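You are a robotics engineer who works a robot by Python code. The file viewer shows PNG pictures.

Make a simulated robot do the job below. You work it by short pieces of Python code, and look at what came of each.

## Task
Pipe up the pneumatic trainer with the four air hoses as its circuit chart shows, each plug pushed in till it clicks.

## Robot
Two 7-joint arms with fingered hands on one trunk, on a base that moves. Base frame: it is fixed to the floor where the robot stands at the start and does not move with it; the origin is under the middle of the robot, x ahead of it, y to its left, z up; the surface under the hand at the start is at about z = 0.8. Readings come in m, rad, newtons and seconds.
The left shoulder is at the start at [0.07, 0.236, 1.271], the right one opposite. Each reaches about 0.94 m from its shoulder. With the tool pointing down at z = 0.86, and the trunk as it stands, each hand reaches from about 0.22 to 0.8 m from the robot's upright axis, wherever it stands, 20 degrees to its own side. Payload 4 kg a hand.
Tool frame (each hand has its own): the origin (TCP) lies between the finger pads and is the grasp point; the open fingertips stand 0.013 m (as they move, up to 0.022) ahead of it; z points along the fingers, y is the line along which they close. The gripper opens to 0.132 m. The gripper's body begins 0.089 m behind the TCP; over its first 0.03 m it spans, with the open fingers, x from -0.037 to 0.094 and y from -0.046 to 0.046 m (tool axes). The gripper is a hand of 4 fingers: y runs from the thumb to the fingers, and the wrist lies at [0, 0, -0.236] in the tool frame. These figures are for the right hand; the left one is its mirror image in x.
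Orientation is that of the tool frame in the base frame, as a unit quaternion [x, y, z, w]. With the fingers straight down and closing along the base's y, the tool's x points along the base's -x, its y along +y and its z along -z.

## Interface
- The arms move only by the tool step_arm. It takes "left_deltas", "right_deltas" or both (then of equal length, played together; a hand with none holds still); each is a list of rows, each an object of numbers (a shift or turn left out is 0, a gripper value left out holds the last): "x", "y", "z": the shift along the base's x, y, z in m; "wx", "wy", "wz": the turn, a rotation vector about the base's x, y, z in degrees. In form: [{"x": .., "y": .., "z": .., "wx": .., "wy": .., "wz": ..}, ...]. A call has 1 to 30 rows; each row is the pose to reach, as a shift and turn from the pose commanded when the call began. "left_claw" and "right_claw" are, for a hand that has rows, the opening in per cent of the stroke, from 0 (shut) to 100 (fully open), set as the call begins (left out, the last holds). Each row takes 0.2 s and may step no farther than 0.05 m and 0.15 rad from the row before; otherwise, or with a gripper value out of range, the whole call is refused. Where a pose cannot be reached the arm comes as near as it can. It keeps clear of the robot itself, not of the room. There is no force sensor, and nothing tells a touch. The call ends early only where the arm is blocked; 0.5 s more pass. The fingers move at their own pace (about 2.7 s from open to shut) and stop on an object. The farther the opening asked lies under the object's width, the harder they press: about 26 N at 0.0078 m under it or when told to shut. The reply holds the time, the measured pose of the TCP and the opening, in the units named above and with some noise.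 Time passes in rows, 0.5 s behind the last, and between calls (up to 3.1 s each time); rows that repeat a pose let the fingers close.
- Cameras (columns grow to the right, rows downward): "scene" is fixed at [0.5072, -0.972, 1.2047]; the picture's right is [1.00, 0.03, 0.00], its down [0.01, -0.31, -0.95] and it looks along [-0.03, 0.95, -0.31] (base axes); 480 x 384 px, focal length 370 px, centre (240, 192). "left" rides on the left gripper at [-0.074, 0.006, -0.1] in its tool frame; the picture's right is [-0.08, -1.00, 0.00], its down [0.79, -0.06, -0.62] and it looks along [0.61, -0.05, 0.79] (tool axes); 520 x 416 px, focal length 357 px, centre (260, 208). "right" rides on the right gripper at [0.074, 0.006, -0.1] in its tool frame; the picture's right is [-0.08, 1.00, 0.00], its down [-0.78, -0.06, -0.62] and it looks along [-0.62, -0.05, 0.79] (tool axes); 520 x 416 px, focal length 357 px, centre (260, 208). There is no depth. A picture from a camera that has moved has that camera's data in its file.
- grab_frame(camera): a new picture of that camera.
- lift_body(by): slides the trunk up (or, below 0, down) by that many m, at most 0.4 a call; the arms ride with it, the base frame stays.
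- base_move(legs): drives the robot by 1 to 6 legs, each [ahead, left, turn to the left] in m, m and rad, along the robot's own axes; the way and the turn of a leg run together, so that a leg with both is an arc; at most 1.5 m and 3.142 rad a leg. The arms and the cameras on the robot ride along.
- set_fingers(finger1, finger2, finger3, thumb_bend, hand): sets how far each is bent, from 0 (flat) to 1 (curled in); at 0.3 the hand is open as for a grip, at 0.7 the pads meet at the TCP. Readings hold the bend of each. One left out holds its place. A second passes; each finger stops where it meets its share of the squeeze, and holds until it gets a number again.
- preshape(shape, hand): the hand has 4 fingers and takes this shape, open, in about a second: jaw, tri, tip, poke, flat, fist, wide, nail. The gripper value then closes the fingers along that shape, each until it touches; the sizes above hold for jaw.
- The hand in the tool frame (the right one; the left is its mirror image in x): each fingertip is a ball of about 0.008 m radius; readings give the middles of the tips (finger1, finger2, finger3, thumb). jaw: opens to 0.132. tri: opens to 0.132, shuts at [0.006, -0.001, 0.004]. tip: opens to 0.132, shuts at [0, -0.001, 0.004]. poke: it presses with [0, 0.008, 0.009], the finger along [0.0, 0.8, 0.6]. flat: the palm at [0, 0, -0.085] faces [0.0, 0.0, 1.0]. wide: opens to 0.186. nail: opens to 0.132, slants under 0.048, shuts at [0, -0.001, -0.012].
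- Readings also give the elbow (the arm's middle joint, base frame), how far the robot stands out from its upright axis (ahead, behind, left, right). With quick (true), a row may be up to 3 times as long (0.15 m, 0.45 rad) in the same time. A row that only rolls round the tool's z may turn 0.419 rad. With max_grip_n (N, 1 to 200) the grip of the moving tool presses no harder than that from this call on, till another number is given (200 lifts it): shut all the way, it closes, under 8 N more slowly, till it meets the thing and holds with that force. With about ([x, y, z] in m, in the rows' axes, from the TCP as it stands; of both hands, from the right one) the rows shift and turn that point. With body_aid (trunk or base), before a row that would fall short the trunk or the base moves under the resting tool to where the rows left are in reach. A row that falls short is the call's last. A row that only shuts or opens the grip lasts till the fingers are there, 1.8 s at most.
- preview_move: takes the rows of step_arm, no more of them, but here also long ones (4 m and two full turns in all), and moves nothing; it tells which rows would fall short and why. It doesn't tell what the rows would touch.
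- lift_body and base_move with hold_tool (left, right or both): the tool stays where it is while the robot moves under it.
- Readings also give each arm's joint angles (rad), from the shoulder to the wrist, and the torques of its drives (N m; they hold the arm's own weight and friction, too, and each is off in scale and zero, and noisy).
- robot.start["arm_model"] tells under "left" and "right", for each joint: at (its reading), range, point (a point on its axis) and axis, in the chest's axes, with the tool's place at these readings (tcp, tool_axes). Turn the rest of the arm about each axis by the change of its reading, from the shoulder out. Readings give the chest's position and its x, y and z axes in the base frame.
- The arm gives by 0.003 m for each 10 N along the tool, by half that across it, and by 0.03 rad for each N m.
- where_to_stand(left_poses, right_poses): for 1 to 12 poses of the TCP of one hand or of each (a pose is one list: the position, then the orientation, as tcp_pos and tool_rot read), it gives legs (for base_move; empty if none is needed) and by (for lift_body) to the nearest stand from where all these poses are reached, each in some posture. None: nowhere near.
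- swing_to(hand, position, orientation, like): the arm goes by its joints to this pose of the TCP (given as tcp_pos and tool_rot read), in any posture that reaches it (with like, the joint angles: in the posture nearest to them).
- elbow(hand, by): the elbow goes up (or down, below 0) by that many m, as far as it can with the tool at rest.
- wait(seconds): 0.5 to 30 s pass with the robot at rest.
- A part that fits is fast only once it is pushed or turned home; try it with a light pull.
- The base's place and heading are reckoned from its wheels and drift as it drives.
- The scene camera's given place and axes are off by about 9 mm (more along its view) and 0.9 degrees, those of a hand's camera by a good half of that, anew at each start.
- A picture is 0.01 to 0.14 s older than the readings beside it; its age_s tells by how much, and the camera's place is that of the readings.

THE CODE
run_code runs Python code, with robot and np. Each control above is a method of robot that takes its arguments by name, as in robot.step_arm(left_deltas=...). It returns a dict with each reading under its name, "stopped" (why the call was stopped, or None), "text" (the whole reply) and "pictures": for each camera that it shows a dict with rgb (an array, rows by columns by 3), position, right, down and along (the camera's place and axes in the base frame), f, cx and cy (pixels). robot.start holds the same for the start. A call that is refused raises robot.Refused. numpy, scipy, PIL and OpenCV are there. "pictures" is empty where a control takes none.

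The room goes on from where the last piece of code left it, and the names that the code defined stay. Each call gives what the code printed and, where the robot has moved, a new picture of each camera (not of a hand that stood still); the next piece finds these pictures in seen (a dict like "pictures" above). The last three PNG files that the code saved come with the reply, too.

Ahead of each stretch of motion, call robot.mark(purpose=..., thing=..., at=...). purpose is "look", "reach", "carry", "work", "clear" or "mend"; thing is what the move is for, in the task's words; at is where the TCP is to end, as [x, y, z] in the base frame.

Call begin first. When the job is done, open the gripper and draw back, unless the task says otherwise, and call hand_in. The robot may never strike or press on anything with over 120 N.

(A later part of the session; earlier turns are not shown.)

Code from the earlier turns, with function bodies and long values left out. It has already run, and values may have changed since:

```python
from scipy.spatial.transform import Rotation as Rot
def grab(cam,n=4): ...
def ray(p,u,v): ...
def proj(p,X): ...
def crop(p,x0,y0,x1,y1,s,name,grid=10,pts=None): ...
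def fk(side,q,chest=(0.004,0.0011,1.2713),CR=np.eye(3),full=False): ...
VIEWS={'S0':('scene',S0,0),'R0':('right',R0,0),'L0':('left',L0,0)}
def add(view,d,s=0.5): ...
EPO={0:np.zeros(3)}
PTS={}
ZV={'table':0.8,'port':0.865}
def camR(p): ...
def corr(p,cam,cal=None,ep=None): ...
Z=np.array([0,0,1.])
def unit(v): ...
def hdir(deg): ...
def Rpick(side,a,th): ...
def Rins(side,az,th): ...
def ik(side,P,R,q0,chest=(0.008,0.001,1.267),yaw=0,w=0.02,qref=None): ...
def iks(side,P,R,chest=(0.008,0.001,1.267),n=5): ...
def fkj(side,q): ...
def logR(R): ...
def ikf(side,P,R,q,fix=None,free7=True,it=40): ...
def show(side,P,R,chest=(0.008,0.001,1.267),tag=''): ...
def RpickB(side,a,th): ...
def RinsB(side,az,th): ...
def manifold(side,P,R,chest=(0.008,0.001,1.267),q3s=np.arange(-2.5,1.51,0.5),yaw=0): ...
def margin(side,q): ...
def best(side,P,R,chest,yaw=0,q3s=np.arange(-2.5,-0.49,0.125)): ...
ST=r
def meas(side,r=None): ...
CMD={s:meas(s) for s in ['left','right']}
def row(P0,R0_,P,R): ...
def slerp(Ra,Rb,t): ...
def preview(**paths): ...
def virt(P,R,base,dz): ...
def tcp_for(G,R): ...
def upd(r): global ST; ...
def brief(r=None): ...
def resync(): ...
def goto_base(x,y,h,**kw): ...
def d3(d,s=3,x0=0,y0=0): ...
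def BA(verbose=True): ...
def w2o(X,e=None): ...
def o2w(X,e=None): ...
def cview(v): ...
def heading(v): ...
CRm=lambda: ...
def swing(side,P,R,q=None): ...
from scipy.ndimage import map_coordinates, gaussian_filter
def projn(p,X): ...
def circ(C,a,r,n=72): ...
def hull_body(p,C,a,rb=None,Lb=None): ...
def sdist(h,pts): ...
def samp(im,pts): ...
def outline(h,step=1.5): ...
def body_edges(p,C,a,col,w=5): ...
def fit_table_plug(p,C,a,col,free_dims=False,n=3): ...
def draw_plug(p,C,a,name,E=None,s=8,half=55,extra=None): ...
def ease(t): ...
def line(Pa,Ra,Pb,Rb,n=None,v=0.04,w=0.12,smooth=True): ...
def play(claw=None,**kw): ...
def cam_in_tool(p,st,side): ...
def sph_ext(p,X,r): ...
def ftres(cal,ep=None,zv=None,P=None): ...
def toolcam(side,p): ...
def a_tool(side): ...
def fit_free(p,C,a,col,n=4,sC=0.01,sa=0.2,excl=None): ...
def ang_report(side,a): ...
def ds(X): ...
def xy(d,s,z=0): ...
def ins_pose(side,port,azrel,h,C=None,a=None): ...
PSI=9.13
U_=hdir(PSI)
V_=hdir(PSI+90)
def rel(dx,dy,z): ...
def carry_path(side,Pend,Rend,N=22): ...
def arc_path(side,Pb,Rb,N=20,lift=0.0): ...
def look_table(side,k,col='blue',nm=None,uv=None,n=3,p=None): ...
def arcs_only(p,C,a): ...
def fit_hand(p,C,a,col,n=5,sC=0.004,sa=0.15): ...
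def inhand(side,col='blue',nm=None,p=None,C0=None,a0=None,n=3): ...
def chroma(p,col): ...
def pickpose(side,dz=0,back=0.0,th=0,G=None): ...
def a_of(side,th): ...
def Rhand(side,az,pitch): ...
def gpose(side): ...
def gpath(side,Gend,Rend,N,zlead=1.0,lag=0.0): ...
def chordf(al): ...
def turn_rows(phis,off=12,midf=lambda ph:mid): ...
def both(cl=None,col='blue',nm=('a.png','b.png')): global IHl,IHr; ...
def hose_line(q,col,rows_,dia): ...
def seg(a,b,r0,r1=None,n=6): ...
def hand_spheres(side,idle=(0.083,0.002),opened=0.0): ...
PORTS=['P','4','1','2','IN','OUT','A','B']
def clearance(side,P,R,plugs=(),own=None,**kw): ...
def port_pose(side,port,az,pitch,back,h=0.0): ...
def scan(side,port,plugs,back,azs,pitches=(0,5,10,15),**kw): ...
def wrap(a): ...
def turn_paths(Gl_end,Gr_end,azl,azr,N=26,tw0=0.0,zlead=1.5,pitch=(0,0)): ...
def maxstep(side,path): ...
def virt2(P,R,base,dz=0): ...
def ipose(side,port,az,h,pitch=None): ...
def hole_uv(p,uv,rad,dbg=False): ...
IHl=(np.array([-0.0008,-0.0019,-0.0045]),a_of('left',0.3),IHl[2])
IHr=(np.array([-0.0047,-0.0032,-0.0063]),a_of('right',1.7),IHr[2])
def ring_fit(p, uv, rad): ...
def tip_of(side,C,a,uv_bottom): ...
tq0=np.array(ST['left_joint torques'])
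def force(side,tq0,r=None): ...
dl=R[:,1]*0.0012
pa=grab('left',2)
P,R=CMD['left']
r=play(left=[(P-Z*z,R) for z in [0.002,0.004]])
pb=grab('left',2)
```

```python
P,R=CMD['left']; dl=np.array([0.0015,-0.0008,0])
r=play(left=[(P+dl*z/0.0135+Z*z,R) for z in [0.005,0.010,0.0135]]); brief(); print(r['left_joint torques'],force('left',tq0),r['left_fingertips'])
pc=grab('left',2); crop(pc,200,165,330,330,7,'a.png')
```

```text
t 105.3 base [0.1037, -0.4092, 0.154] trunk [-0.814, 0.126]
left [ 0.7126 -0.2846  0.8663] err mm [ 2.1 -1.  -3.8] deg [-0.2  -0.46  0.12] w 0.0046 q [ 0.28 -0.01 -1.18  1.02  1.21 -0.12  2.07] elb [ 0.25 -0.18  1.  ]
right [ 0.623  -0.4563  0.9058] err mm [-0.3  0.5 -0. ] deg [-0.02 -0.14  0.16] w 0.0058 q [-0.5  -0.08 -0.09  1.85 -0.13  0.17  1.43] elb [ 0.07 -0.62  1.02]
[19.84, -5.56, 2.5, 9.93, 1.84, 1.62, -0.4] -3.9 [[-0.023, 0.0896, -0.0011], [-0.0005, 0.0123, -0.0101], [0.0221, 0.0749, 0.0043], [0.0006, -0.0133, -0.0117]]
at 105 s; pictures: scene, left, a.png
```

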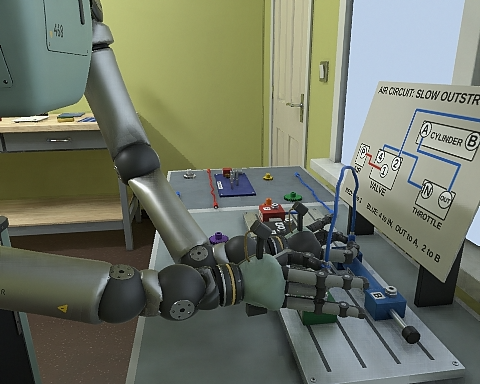

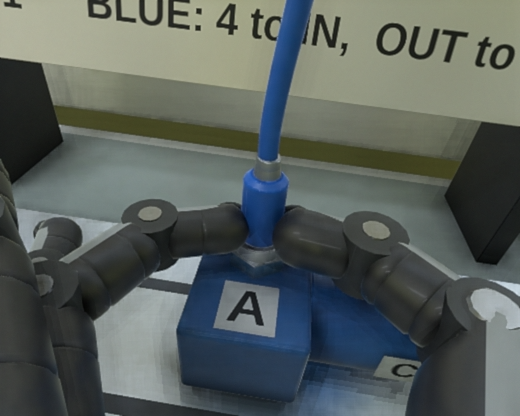

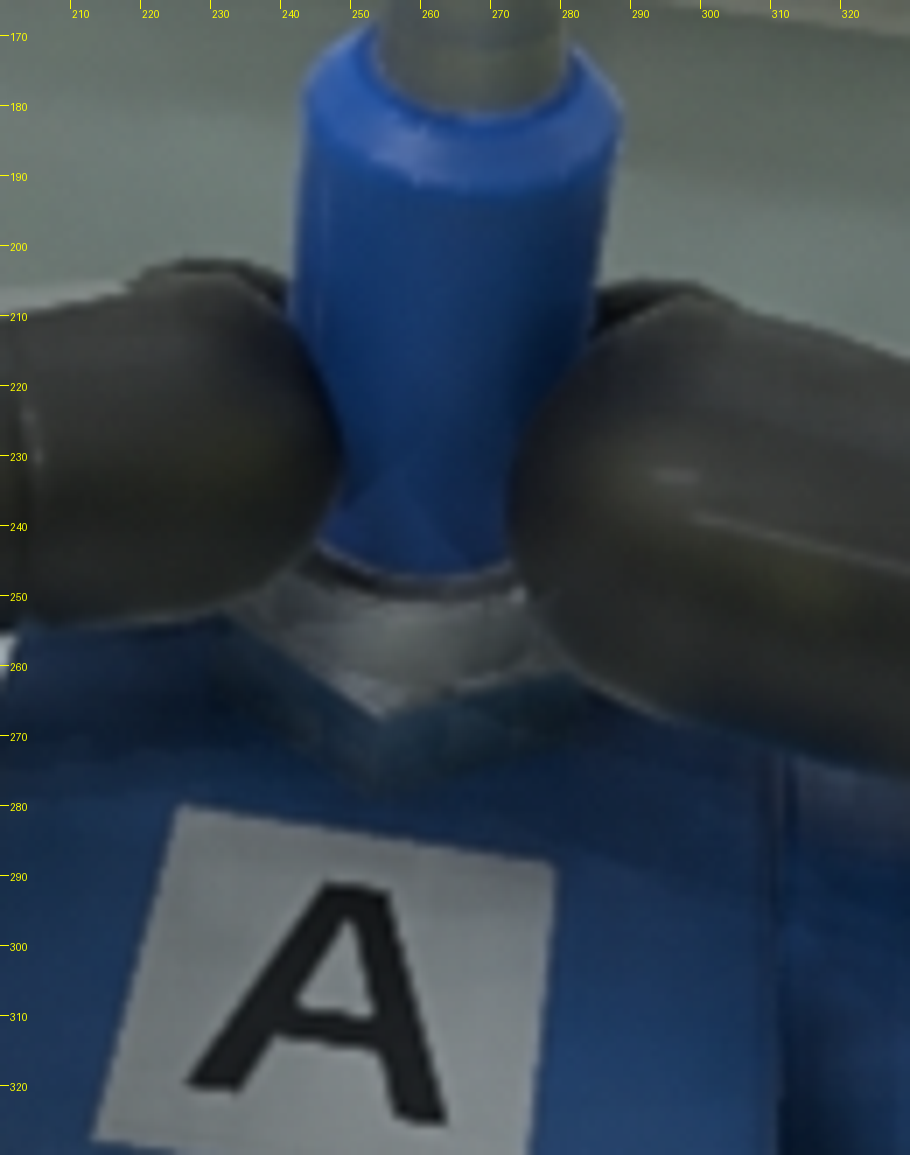

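```python
P,R=CMD['left']; P1=P-0.003*Z+np.array([0.001,-0.0005,0])
robot.mark(purpose='clear',thing='blue hose plug in port A',at=(P1-0.09*R[:,2]+0.09*Z+0.05*V_).tolist())
r=play(claw={'left':26},left=[(P1,R)]*3,max_grip_n=7); print(r['left_fingertips'],r['left_gripper_width'])
def spline(P0,R0_,way,N):
    # smooth path through way points (list of (P,R))
    from scipy.interpolate import PchipInterpolator
    Ps=np.array([P0]+[w[0] for w in way]); Rs=[R0_]+[w[1] for w in way]
    L=np.array([max(np.linalg.norm(Ps[i+1]-Ps[i]),0.3*np.linalg.norm(logR(Rs[i+1]@Rs[i].T)),1e-4) for i in range(len(way))])**0.75
    s=np.r_[0,np.cumsum(L)]/L.sum(); f=PchipInterpolator(s,Ps); out=[]
    for i in range(1,N+1):
        t=i/N; t=0.5*t+0.5*ease(t); j=min(np.searchsorted(s,t,side='right')-1,len(way)-1)
        out.append((f(t),slerp(Rs[j],Rs[j+1],(t-s[j])/(s[j+1]-s[j]))))
    return out
pl=spline(P1,R,[(P1-0.025*R[:,2]+0.022*Z,R),(P1-0.09*R[:,2]+0.08*Z+0.07*V_,Rhand('left',PSI-10,12))],9)
print([round(clearance('left',*x,('A',),None,opened=0.01)[0],4) for x in pl],maxstep('left',pl),preview(left=pl)['text'].split('\n')[0])
if r['left_gripper_width']>0.02:
    r=play(left=pl); brief()
    IHr=(IHr[0],IHr[1],grab('right',3)); crop(IHr[2],190,170,320,340,7,'b.png')
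```

```text
[[-0.0234, 0.0914, -0.0032], [0.0007, 0.0192, -0.0098], [0.0228, 0.0798, 0.0028], [0.0002, -0.0204, -0.0131]] 0.0192
[np.float64(0.0078), np.float64(0.0063), np.float64(0.0107), np.float64(0.013), np.float64(0.0223), np.float64(0.0349), np.float64(0.0483), np.float64(0.0542), np.float64(0.0576)] (np.float64(0.021), np.float64(0.069)) every row is in reach
at 107 s; pictures: scene, left
```

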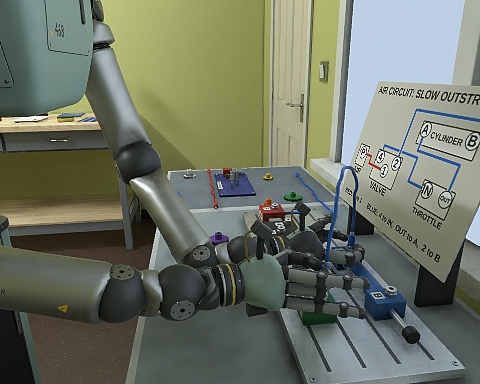

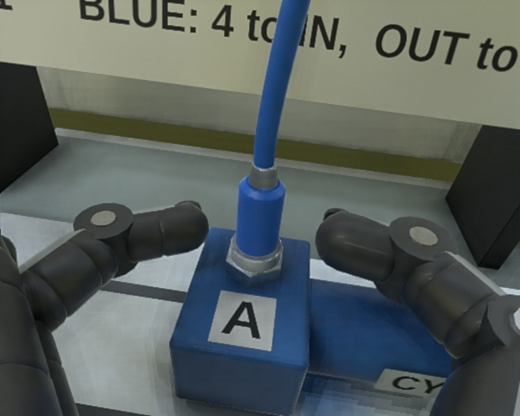

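```python
LA=grab('left',2); crop(LA,200,165,330,330,7,'a.png')
r=play(left=pl); brief()
IHr=(IHr[0],IHr[1],grab('right',3)); crop(IHr[2],190,170,320,340,7,'b.png')
```

```text
t 109.0 base [0.1038, -0.4092, 0.154] trunk [-0.814, 0.126]
left [ 0.6138 -0.2379  0.9475] err mm [-0.1  1.7 -1.1] deg [-0.08  0.02  0.06] w 0.0339 q [ 0.2   0.62 -1.28  1.99  1.03 -0.47  1.86] elb [0.18 0.02 1.04]
right [ 0.6234 -0.4559  0.9043] err mm [ 0.1  0.9 -1.5] deg [-0.1  -0.16  0.08] w 0.0058 q [-0.5  -0.08 -0.09  1.85 -0.13  0.17  1.43] elb [ 0.06 -0.62  1.02]
at 109 s; pictures: scene, right, left, a.png, b.png
```

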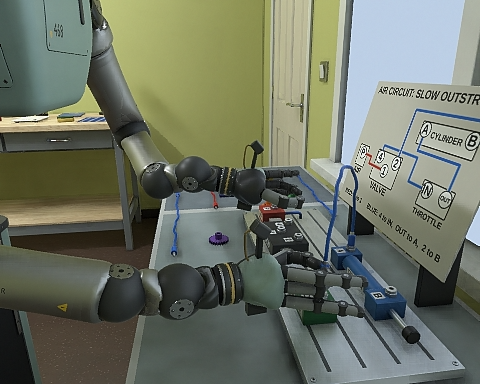

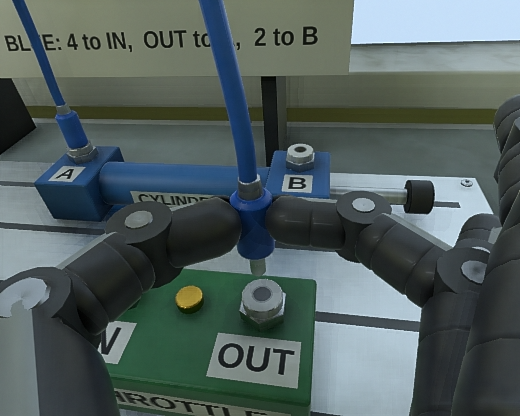

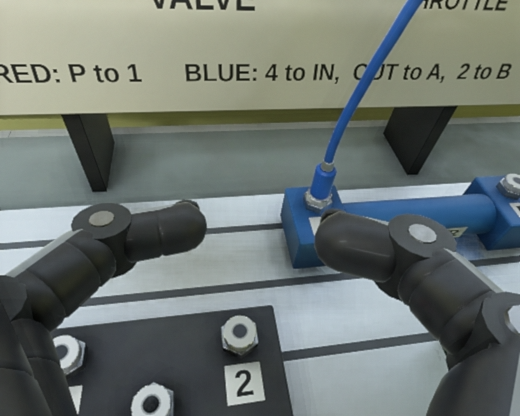

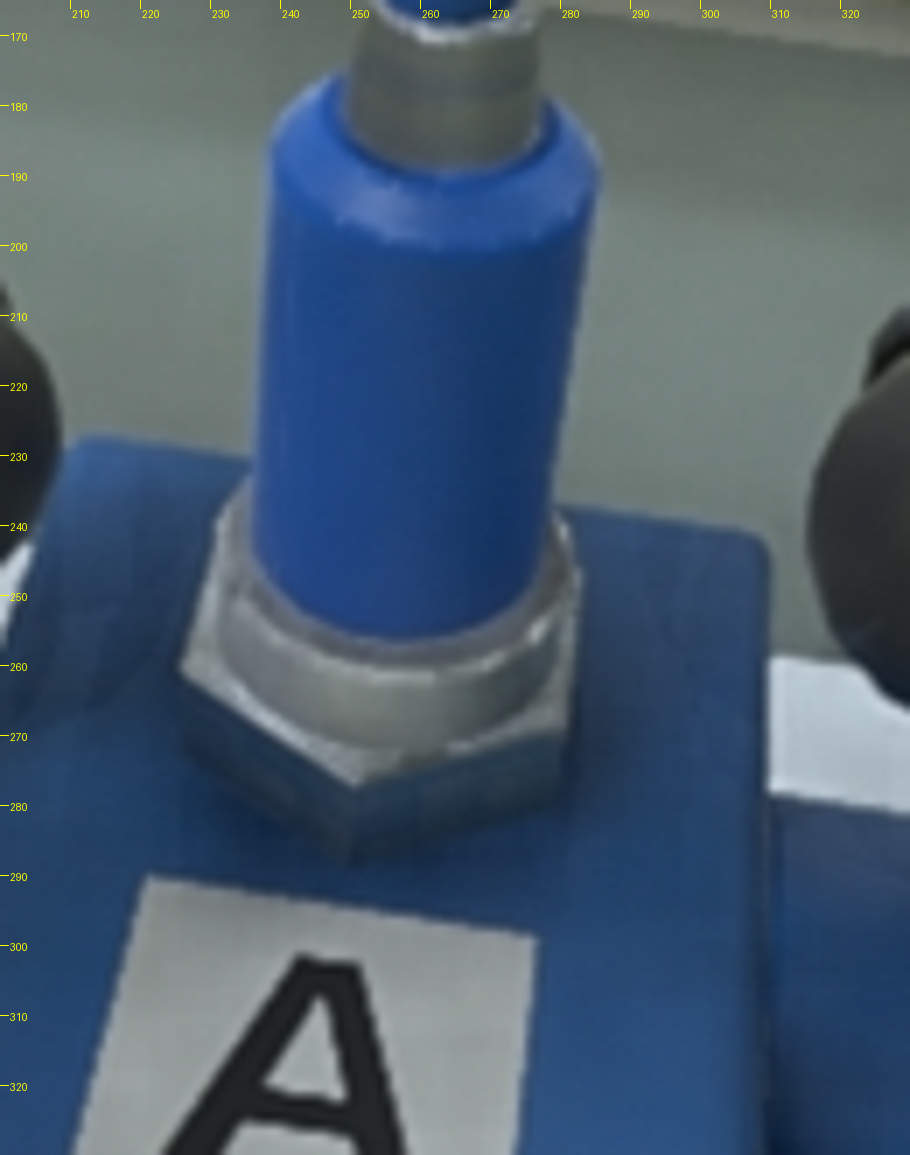

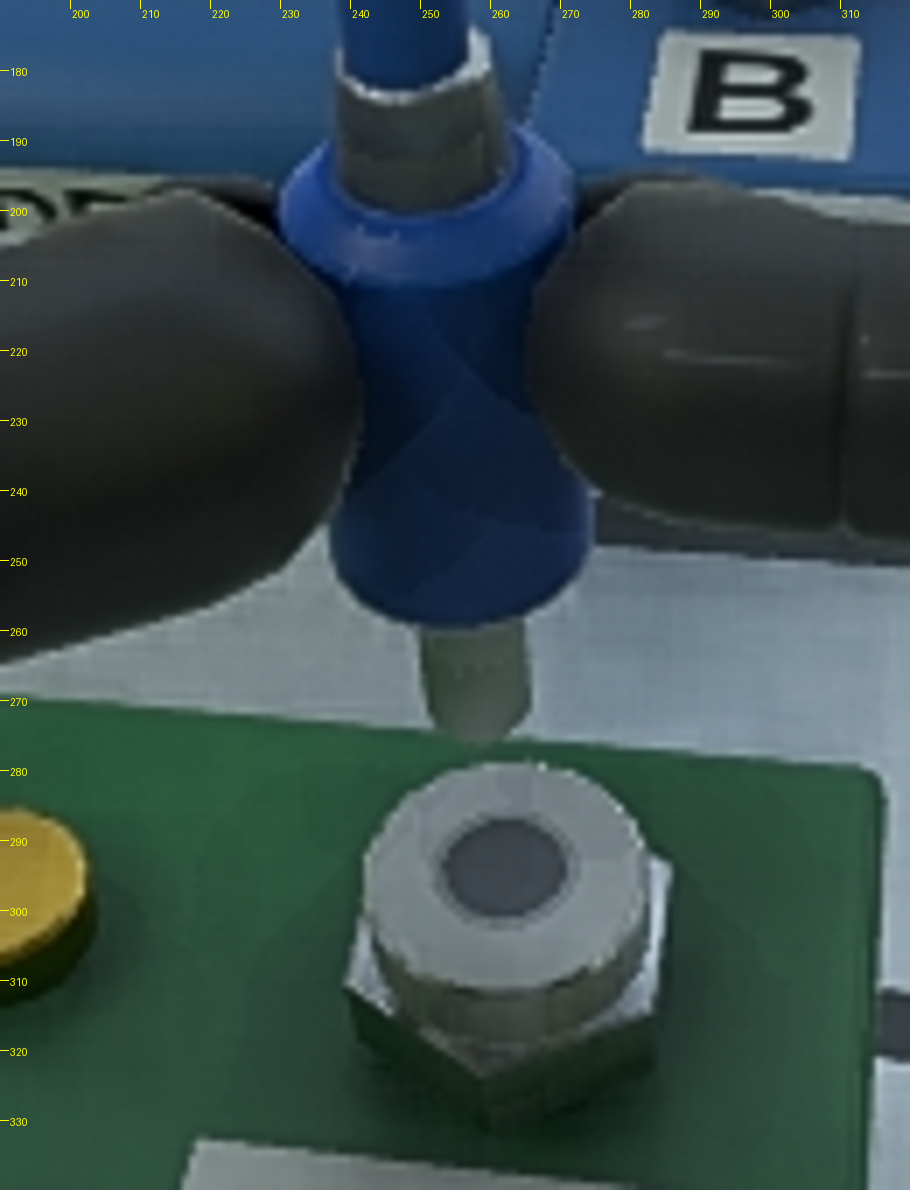

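```python
def offsets(side,uv,tb,C0,a0,rad=9,w=None):
    IH_=IHl if side=='left' else IHr
    p=IH_[2]; h=hole_uv(p,uv,rad); q=toolcam(side,p); P,R=CMD[side]
    o,d=ray(q,*h[:2]); t=(ZV['port']-(P+R@o)[2])/(R@d)[2]; H=o+d*t; dep=(H-q['position'])@q['along']
    T=tip_of(side,C0,a0,tb); D=R@(H-T)
    print(side,'hole px',np.round(h,1),'ring px expected %.1f'%(0.0167*q['f']/dep),'tip',T,'model',C0+a0*0.02535,'hole-tip',(D*1000).round(1))
    return D
D=offsets('right',(262,294),(258.2,276.3),np.array([-0.0047,-0.0033,-0.0063]),a_of('right',1.7))
def start_in(side,D,depth=0.0035):
    P,R=CMD[side]; h=-D[2]; dxy=np.array([D[0],D[1],0])
    zs=[z for z in np.linspace(0,h-0.002,max(2,int(h/0.005)+1)+1)[1:]]+[h+0.0008,h+depth]
    TQ[side]=np.array(ST[side+'_joint torques'])
    r=play(**{side:[(P+dxy-Z*z,R) for z in zs]}); print('force',force(side,TQ[side])); return r
TQ={}
robot.mark(purpose='work',thing='blue hose plug into port OUT',at=(CMD['right'][0]+D-0.0135*Z).tolist())
r=start_in('right',D); brief(); crop(grab('right',2),190,170,320,340,7,'b.png')
```

```text
right hole px [261.9 294.  213.1] ring px expected 40.2 tip [-0.0301 -0.0036 -0.0056] model [-0.03   -0.0033 -0.0055] hole-tip [  0.6  -0.2 -15. ]
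force 3.3
t 110.2 base [0.1037, -0.4092, 0.154] trunk [-0.814, 0.126]
left [ 0.6139 -0.238   0.9477] err mm [ 0.   1.6 -0.9] deg [-0.08  0.09  0.06] w 0.0339 q [ 0.2   0.61 -1.28  1.99  1.03 -0.47  1.86] elb [0.18 0.02 1.05]
right [ 0.6233 -0.4545  0.889 ] err mm [-0.7  2.6  1.7] deg [-0.07 -0.32  0.08] w 0.0058 q [-0.48 -0.08 -0.09  1.79 -0.14  0.22  1.42] elb [ 0.07 -0.62  1.01]
at 110 s; pictures: scene, right, b.png
```

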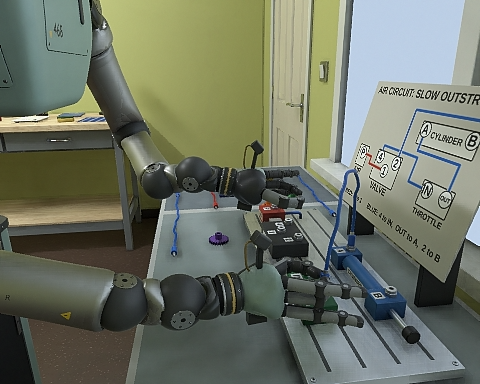

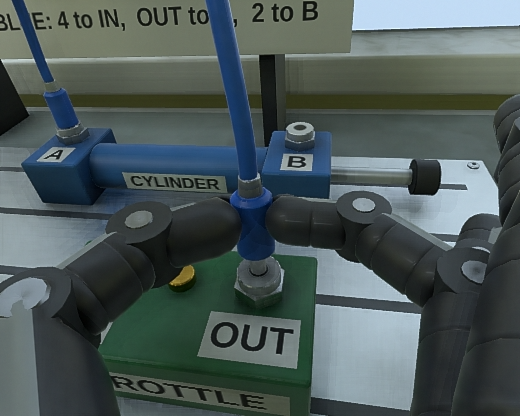

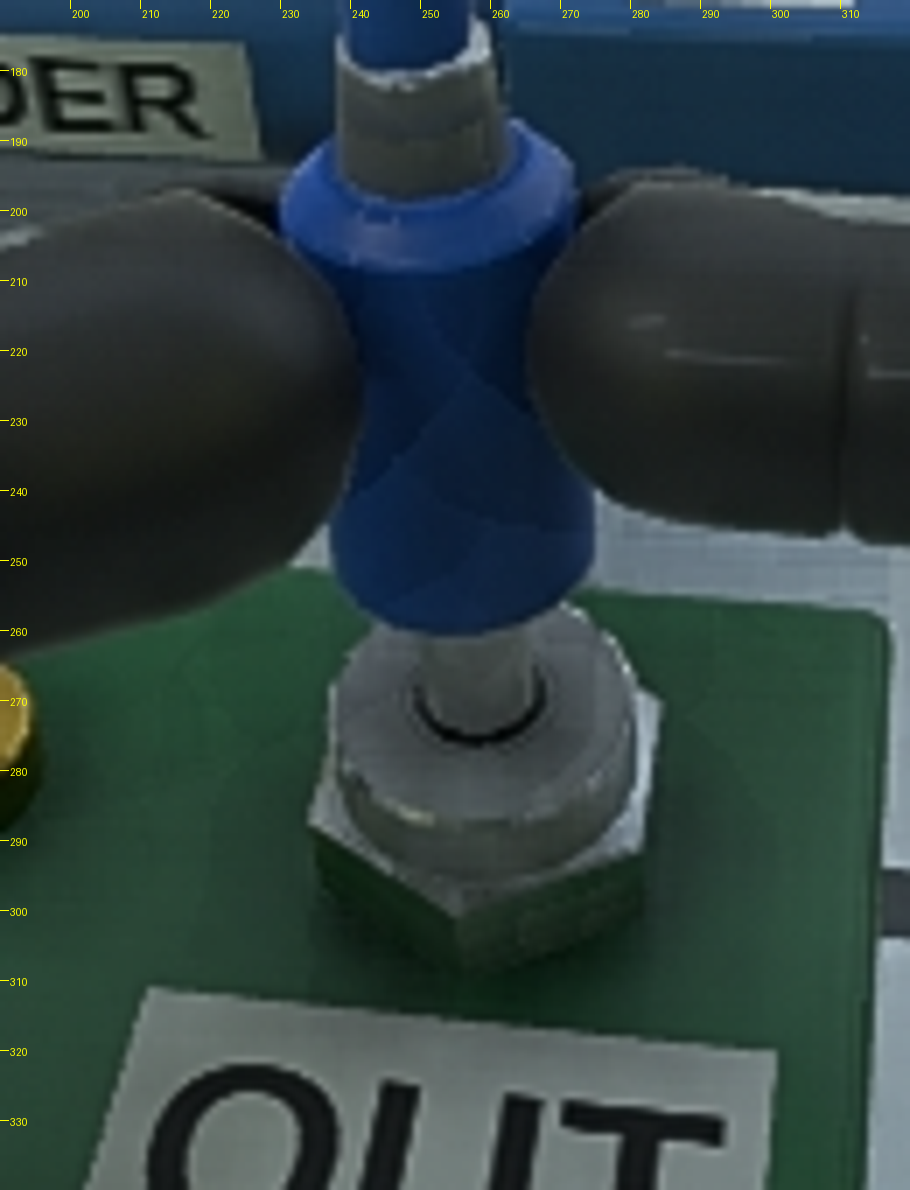

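```python
def push(side,total,back=0.0,lat=0.0,n=7,grip=26):
    P,R=CMD[side]; h=unit([R[0,2],R[1,2],0]); dl=-h*back+R[:,1]*lat
    rows=[(P+dl*0.5,R)]+[(P+dl-Z*total*(i+1)/n,R) for i in range(n)]
    r=play(**{side:rows},max_grip_n=grip); e=(meas(side)[0]-CMD[side][0])*1000
    print('force',force(side,TQ[side]),'err',e.round(1),'w',r[side+'_gripper_width']); return r
def shot(side,nm='a.png'):
    p=grab(side,2); crop(p,*((200,165,330,330) if side=='left' else (190,170,320,335)),7,nm); return p
r=push('right',0.019,back=0.001); pa=shot('right')
```

```text
force 10.8 err [-2.6 -0.4  5.7] w 0.0038
at 112 s; pictures: scene, right, a.png
```

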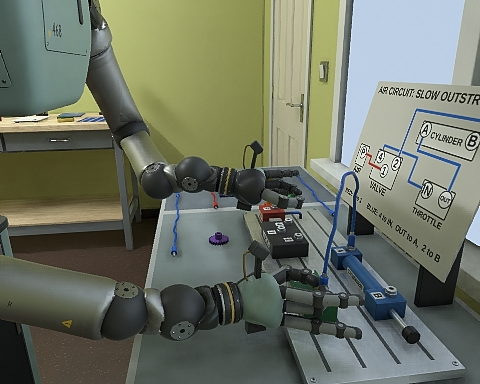

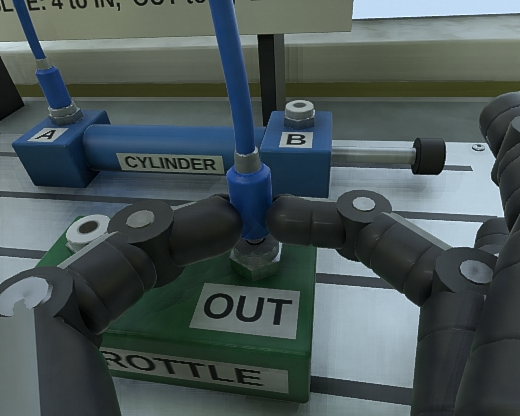

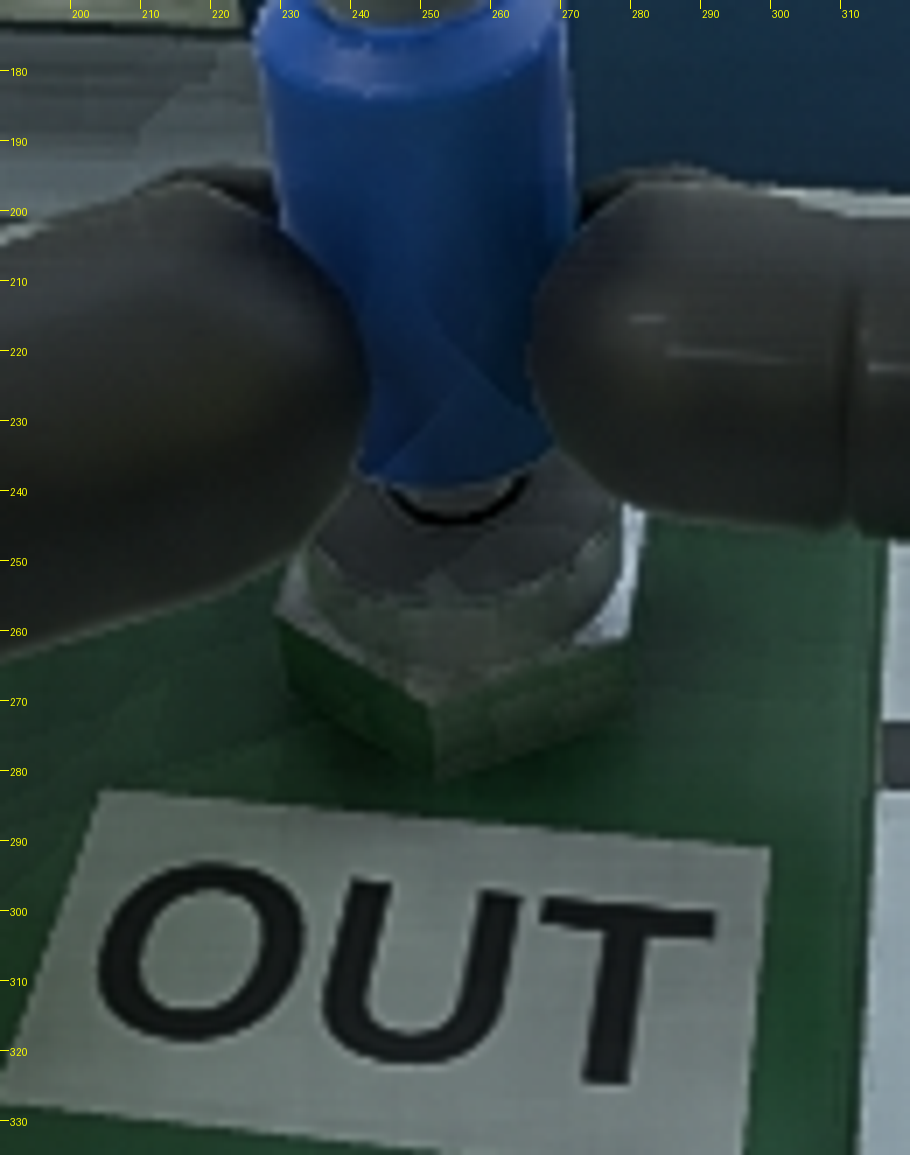

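```python
r=push('right',0.009,back=-0.0005,n=4); pa=shot('right'); print(r['right_fingertips'],r['right_bend'])
```

```text
force 14.3 err [-1.8  0.   6.6] w 0.0039
[[0.0233, 0.0782, 0.0033], [-0.0005, 0.0101, -0.0111], [-0.0235, 0.0889, -0.0009], [-0.0004, -0.0151, -0.011]] [0.26, 0.74, 0.15, 0.57]
at 114 s; pictures: scene, right, a.png
```

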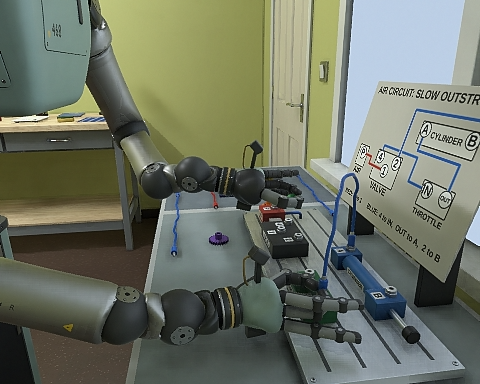

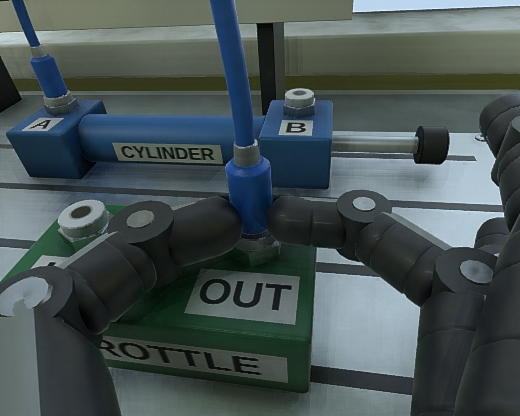

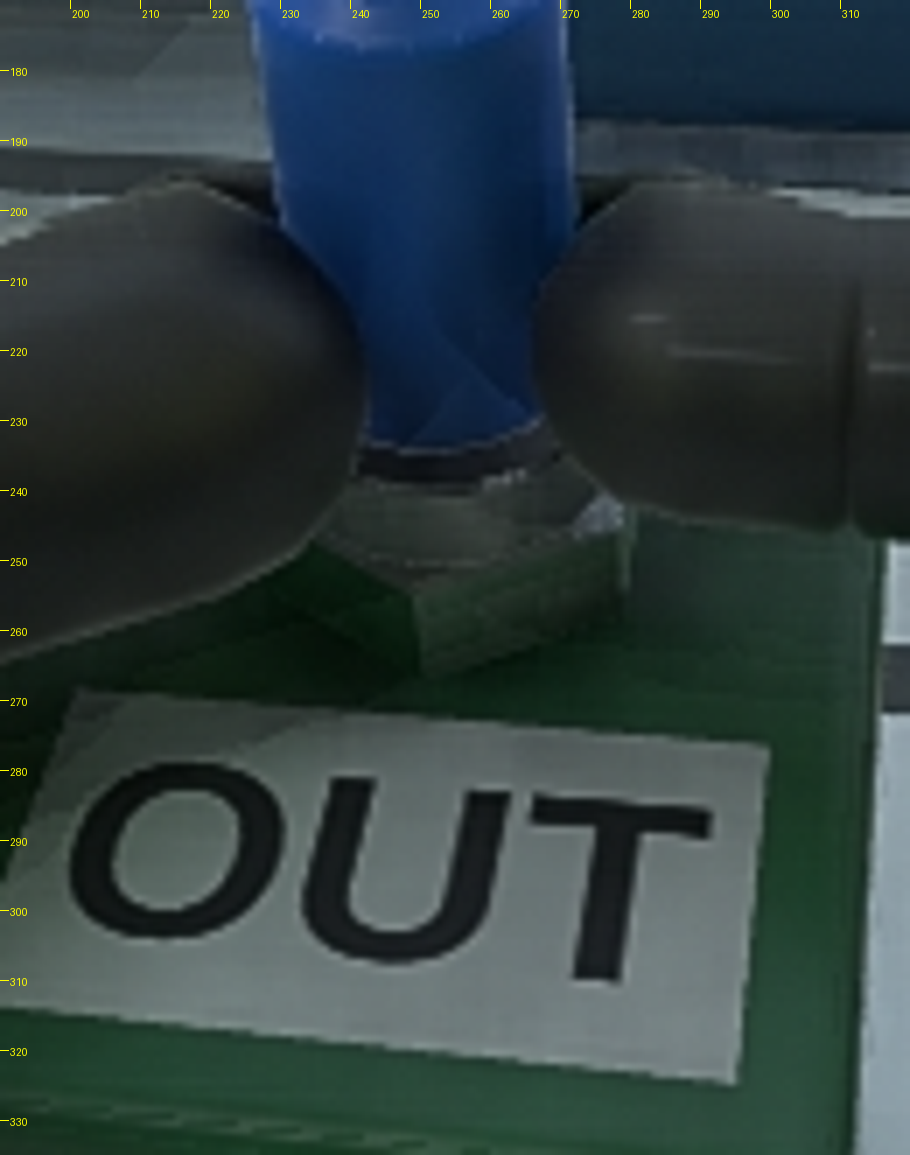

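```python
def pull(side,extra=0.0045):
    P,R=CMD[side]; e=meas(side)[0]-P; up=e[2]+extra; dl=np.array([e[0],e[1],0])*0.7
    r=play(**{side:[(P+(dl+Z*up)*t,R) for t in [0.4,0.8,1.0]]}); e=(meas(side)[0]-CMD[side][0])*1000
    print('pull force',force(side,TQ[side]),'err',e.round(1)); return r
r=pull('right',0.005); pb=shot('right')
```

```text
pull force -6.6 err [-0.7  0.  -4.9]
at 114 s; pictures: scene, right, a.png
```

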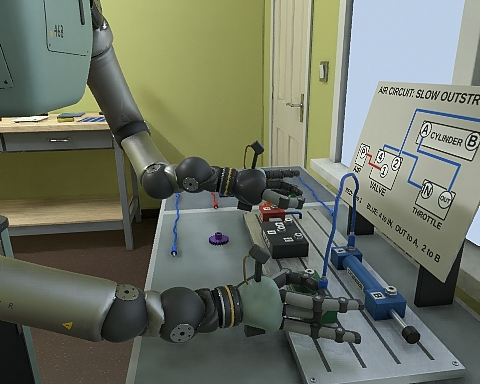

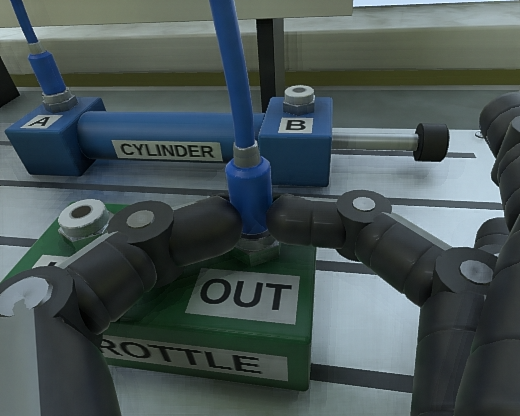

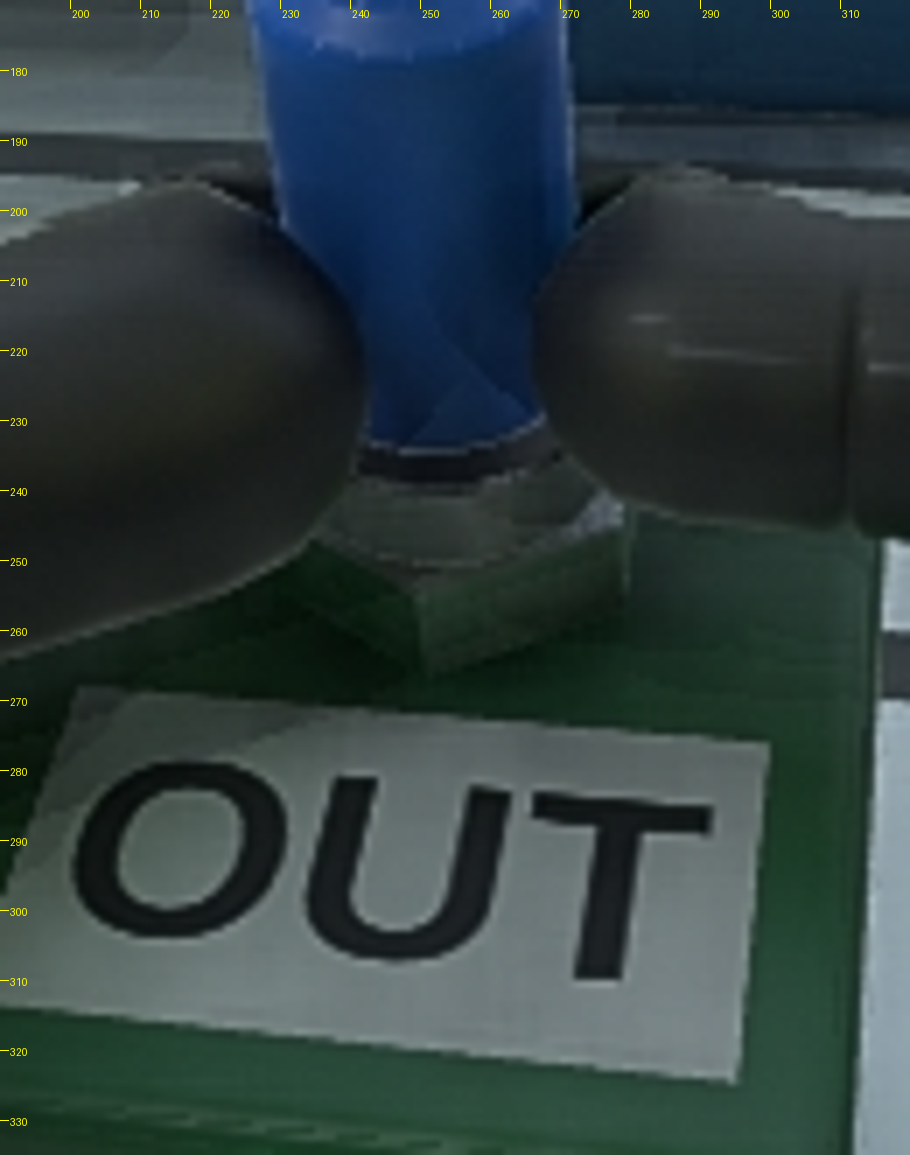

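```python
def release(side,way,N,plugs):
    P,R=CMD[side]
    r=play(claw={side:26},**{side:[(P-0.001*Z,R)]*5},max_grip_n=8); print('opening',r[side+'_gripper_width'])
    p=shot(side,'a.png'); P,R=CMD[side]
    path=spline(P,R,way(P,R),N); print([round(float(clearance(side,*x,plugs,None,opened=0.01)[0]),3) for x in path])
    x=preview(**{side:path})['text'].split('\n')[0]; print(x)
    if r[side+'_gripper_width']>0.024 and 'every row' in x: play(**{side:path}); brief()
    return p
robot.mark(purpose='clear',thing='blue hose plug in port OUT',at=(CMD['right'][0]-0.1*U_+0.08*Z).tolist())
RO=release('right',lambda P,R:[(P-0.022*R[:,2]+0.022*Z,R),(P-0.10*R[:,2]+0.075*Z,Rhand('right',PSI+10,12))],8,('A','OUT'))
def port_pose(side,port,az,pitch,back,h=0.0,roll=0):
    R=Rhand(side,PSI+az,pitch); R=R@Rot.from_rotvec([0,0,np.radians(roll)*(-1 if side=='right' else 1)]).as_matrix(); G=np.array([0,-0.0028,-0.006])
    return PTS[port]+Z*(0.012+back+h)-R@G,R
print(port_pose('right','2',0,0,0,roll=3)[1][:,1],port_pose('left','2',0,0,0,roll=3)[1][:,1])
def scan(side,port,plugs,azs,back=0.0065,cfg=((2,0),(2,3),(6,0))):
    print(side,port,plugs)
    for pt,ro in cfg: print('  p%d r%d'%(pt,ro),' '.join('%d:%.0f%s'%(a,1000*c[0],'('+c[1]+')' if c[0]<0.006 else '') for a in azs for c in [clearance(side,*port_pose(side,port,a,pt,back,roll=ro),plugs,port)]))
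scan('left','2',('A','OUT'),range(-50,41,10)); scan('right','B',('A','OUT'),range(20,66,5))
scan('left','4',('A','OUT','2','B'),range(-50,11,10)); scan('right','IN',('A','OUT','2','B'),range(-50,11,10)); scan('right','1',('4','2','IN','A','P'),range(-40,41,10))
```

```text
opening 0.0318
[0.01, 0.016, 0.027, 0.041, 0.056, 0.072, 0.088, 0.1]
every row is in reach
t 118.4 base [0.1037, -0.4092, 0.154] trunk [-0.814, 0.126]
left [ 0.613  -0.2381  0.948 ] err mm [-0.9  1.5 -0.6] deg [-0.09 -0.14  0.06] w 0.0339 q [ 0.2   0.62 -1.28  1.99  1.03 -0.47  1.87] elb [0.18 0.02 1.04]
right [ 0.5272 -0.4892  0.9468] err mm [-0.5  0.4 -1.1] deg [ 0.04 -0.15 -0.31] w 0.0347 q [-0.84 -0.06 -0.1   2.25 -0.13 -0.06  1.44] elb [-0.03 -0.64  1.08]
[ 0.1585 -0.986   0.0523] [-0.1585  0.986   0.0523]
left 2 ('A', 'OUT')
  p2 r0 -50:-4(box0) -40:-4(box0) -30:-3(box0) -20:-2(1) -10:-5(4) 0:-13(4) 10:-10(4) 20:-1(box0) 30:-1(box0) 40:-1(box0)
  p2 r3 -50:-3(box0) -40:-3(box0) -30:-2(box0) -20:-1(1) -10:-6(4) 0:-9(4) 10:-8(4) 20:-0(1) 30:2(box0) 40:2(box0)
  p6 r0 -50:-1(4) -40:1(4) -30:0(box0) -20:-1(1) -10:-6(4) 0:-13(4) 10:-8(4) 20:-1(box0) 30:-1(box0) 40:-1(box0)
right B ('A', 'OUT')
  p2 r0 20:-8(OUT) 25:-1(box3) 30:3(box3) 35:5(box8) 40:5(box8) 45:5(box8) 50:5(box8) 55:4(box8) 60:-1(chart) 65:-7(chart)
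  p2 r3 20:-8(OUT) 25:-2(box3) 30:4(box3) 35:7 40:7 45:7 50:7 55:4(chart) 60:-3(chart) 65:-8(chart)
  p6 r0 20:-7(OUT) 25:2(OUT) 30:7 35:7 40:8 45:8 50:9 55:4(chart) 60:-2(chart) 65:-7(chart)
left 4 ('A', 'OUT', '2', 'B')
  p2 r0 -50:-3(box1) -40:-3(box1) -30:6(box1) -20:2(box1) -10:-1(box1) 0:-1(box1) 10:-1(box1)
  p2 r3 -50:-2(box1) -40:-2(box1) -30:7 -20:5(box1) -10:3(box1) 0:3(box1) 10:3(P)
  p6 r0 -50:3(box1) -40:3(box1) -30:6(box1) -20:2(box1) -10:-1(box1) 0:-1(box1) 10:-1(box1)
right IN ('A', 'OUT', '2', 'B')
  p2 r0 -50:17 -40:7 -30:-1(box3) -20:-1(box3) -10:-1(box3) 0:-8(OUT) 10:-13(OUT)
  p2 r3 -50:19 -40:10 -30:4(box3) -20:3(box3) -10:2(OUT) 0:-7(OUT) 10:-11(OUT)
  p6 r0 -50:19 -40:8 -30:-1(box3) -20:-1(box3) -10:-1(box3) 0:-6(OUT) 10:-12(OUT)
right 1 ('4', '2', 'IN', 'A', 'P')
  p2 r0 -40:-5(4) -30:2(4) -20:-1(box0) -10:-1(box0) 0:-1(box0) 10:-1(box0) 20:-1(box0) 30:-1(box0) 40:-3(2)
  p2 r3 -40:-5(4) -30:2(4) -20:3(box0) -10:3(box0) 0:3(box0) 10:3(box0) 20:2(box0) 30:2(box0) 40:-3(2)
  p6 r0 -40:-5(4) -30:2(4) -20:-0(box0) -10:-0(box0) 0:1(box0) 10:1(box0) 20:1(box0) 30:0(box0) 40:-3(2)
at 118 s; pictures: scene, right, a.png
```

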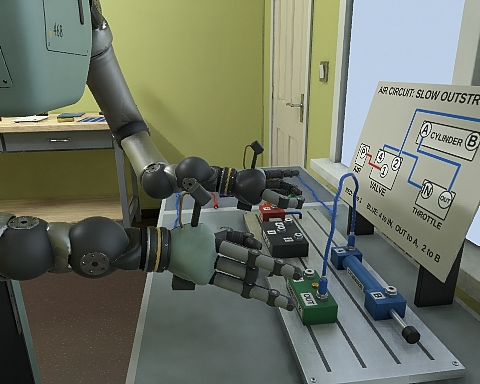

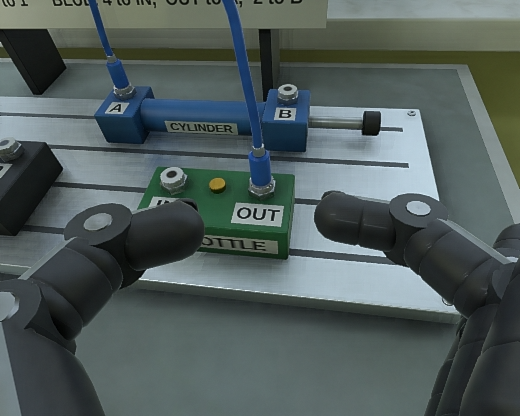

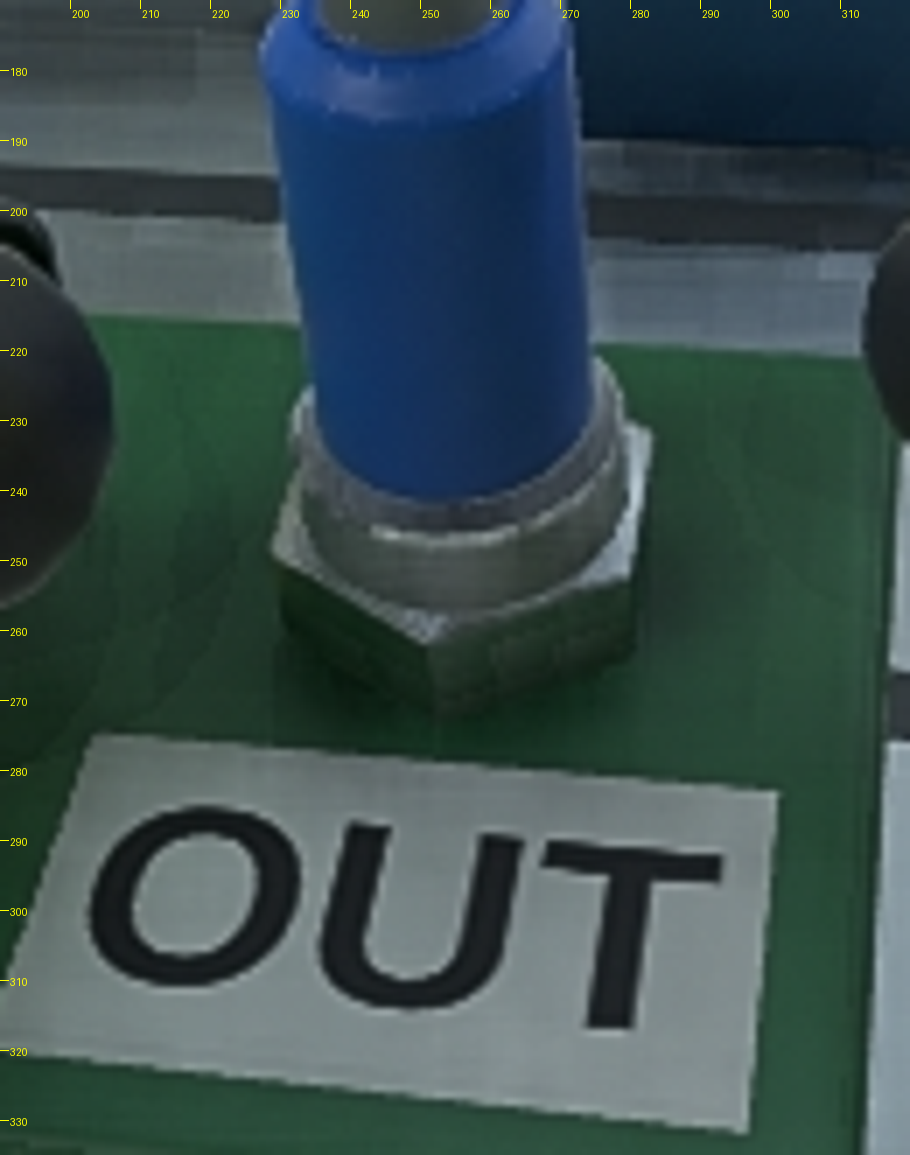

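```python
HOSE={'right':'b1_near','left':'b1_far'}
GN=np.array([0,-0.0025,-0.007])
BACK=0.0062
def hover(side,dz=0.03,dyaw=0):
    P,R=pickpose(side,dz,BACK)
    if dyaw:
        G=P+R@GN; R=Rot.from_rotvec(Z*np.radians(dyaw)).as_matrix()@R; P=G-R@GN
    return P,R
def down_path(side,Pb,Rb,N=20,start=None):
    P0,R0_=CMD[side] if start is None else start; out=[]
    for i in range(1,N+1):
        t=i/N; h=min(1,t/0.9); h=0.3*h+0.7*ease(h); zf=ease(t)**1.6
        out.append((P0+(Pb-P0)*np.array([h,h,zf]),slerp(R0_,Rb,h)))
    return out
def test_pick(d_,s_,hd=PSI,dz=0,dy={}):
    b=(*xy(d_,s_)[:2],np.radians(hd)); ps={}
    for s in HOSE:
        P,R=virt2(*hover(s,0.03,dy.get(s,0)),b,dz); ps[s]=down_path(s,P,R,12)+[(P-0.03*Z,R)]
    return [l[:230] for l in preview(**ps)['text'].split('\n') if 'fingertips' not in l]
for d_,dz in [(-0.10,0),(-0.15,0),(-0.10,0.06),(-0.15,0.06),(-0.12,0.12)]: print(d_,dz,test_pick(d_,-0.05,dz=dz,dy={'right':-8}))
```

```text
-0.1 0 ['every row is in reach']
-0.15 0 ['every row is in reach']
-0.1 0.06 ['every row is in reach']
-0.15 0.06 ['every row is in reach']
-0.12 0.12 ['every row is in reach']
at 118 s; pictures: scene
```

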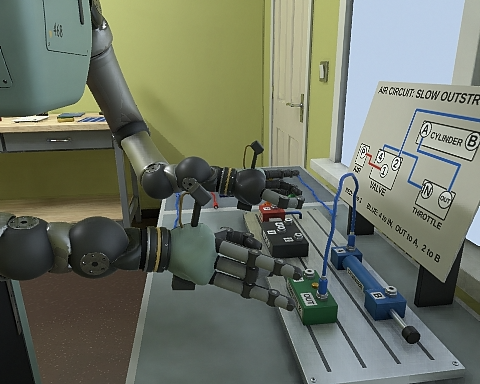

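```python
robot.mark(purpose='reach',thing='second blue hose plugs',at=PTS['b1_near'].tolist())
b=xy(-0.15,-0.05)
r=goto_base(b[0],b[1],np.radians(PSI)); resync()
EP=3; EPO[3]=EPO[2].copy()
DY={'right':-8,'left':0}
paths={s:down_path(s,*hover(s,0.03,DY[s]),N=18) for s in HOSE}
print([maxstep(s,paths[s]) for s in paths],[min(clearance(s,*x,('A','OUT'))[0] for x in paths[s]) for s in paths])
x=preview(**paths)['text'].split('\n')[0]; print(x)
if 'every row' in x:
    r=play(claw={'left':21,'right':21},**paths); brief(); print(r['left_fingertips'],r['right_fingertips'])
    LK={s:look_table(s,HOSE[s],nm=n) for s,n in [('left','a.png'),('right','b.png')]}
```

```text
[(np.float64(0.012), np.float64(0.149)), (np.float64(0.016), np.float64(0.156))] [np.float64(0.00154740996726257), np.float64(0.02020989789156847)]
every row is in reach
Traceback (most recent call last):
  File "code76", line 11, in <module>
    r=play(claw={'left':21,'right':21},**paths); brief(); print(r['left_fingertips'],r['right_fingertips'])
  File "code20", line 22, in play
    r=upd(robot.step_arm(**a,**kw))
          ~~~~~~~~~~~~~~^^^^^^^^^^
Refused: row 7 steps farther than a row can; nothing moved
at 121 s; pictures: scene, right, left
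```

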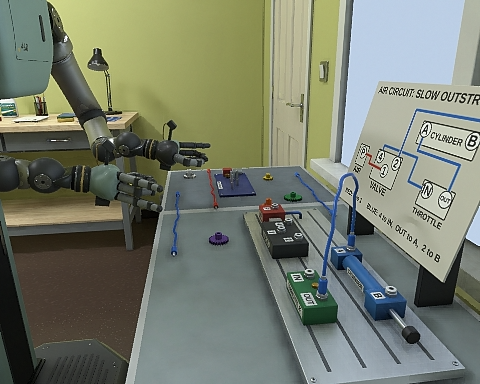

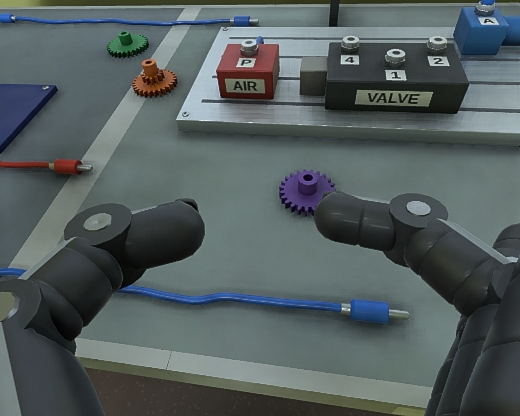

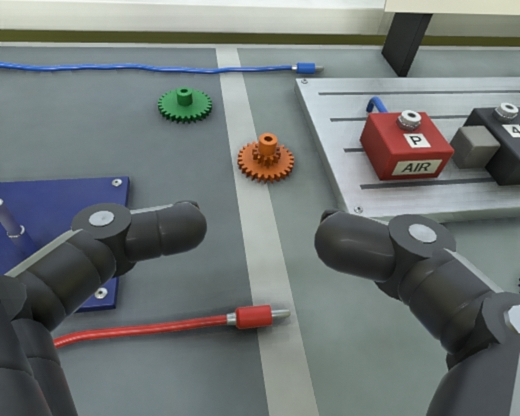

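```python
def register(items,names,ep):
    # items: side -> list of point names that are visible as dark holes
    for side,nm in zip(['left','right'],names):
        if side not in items: continue
        p=grab(side,3); VIEWS[nm]=(side,p,ep); q=cview(nm); g=gaussian_filter(p['rgb'].astype(float).mean(2),1.0); d={}
        for k in items[side]:
            uv=proj(q,PTS[k]); z=(PTS[k]-q['position'])@q['along']; rad=(0.0033 if k in PORTS else 0.0026)*q['f']/z
            h=(uv[0],uv[1])
            for rr in [1.8,1.3,1.0]: h=hole_uv(p,h[:2],rad*rr)
            d[k]=h[:2]; print(side,k,uv.round(1),np.round(h[:2],1))
        add(nm,d,0.4)
p=seen['right']; q=corr(p,'right',None,EPO[3]); print([(k,proj(q,PTS[k]).round(1)) for k in ['P','4','1','2','purpleH','orange']])
C,a,_=look_table('right','b1_near',uv=(370,312)); print(PTS['b1_near'])
crop(seen['right'],120,0,520,230,4,'a.png',20)
```

```text
[('P', array([249.6,  40.9])), ('4', array([351.5,  37.4])), ('1', array([396.5,  50.8])), ('2', array([438.4,  37.8])), ('purpleH', array([309.1, 174.4])), ('orange', array([149.6,  60.6]))]
b1_near [ 0.3217 -0.2084  0.808 ] ds [ 0.2845 -0.2568  0.808 ] head -80.3 res 0.27 n 65/75
[ 0.3255 -0.2089  0.8083]
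at 121 s; pictures: a.png
```

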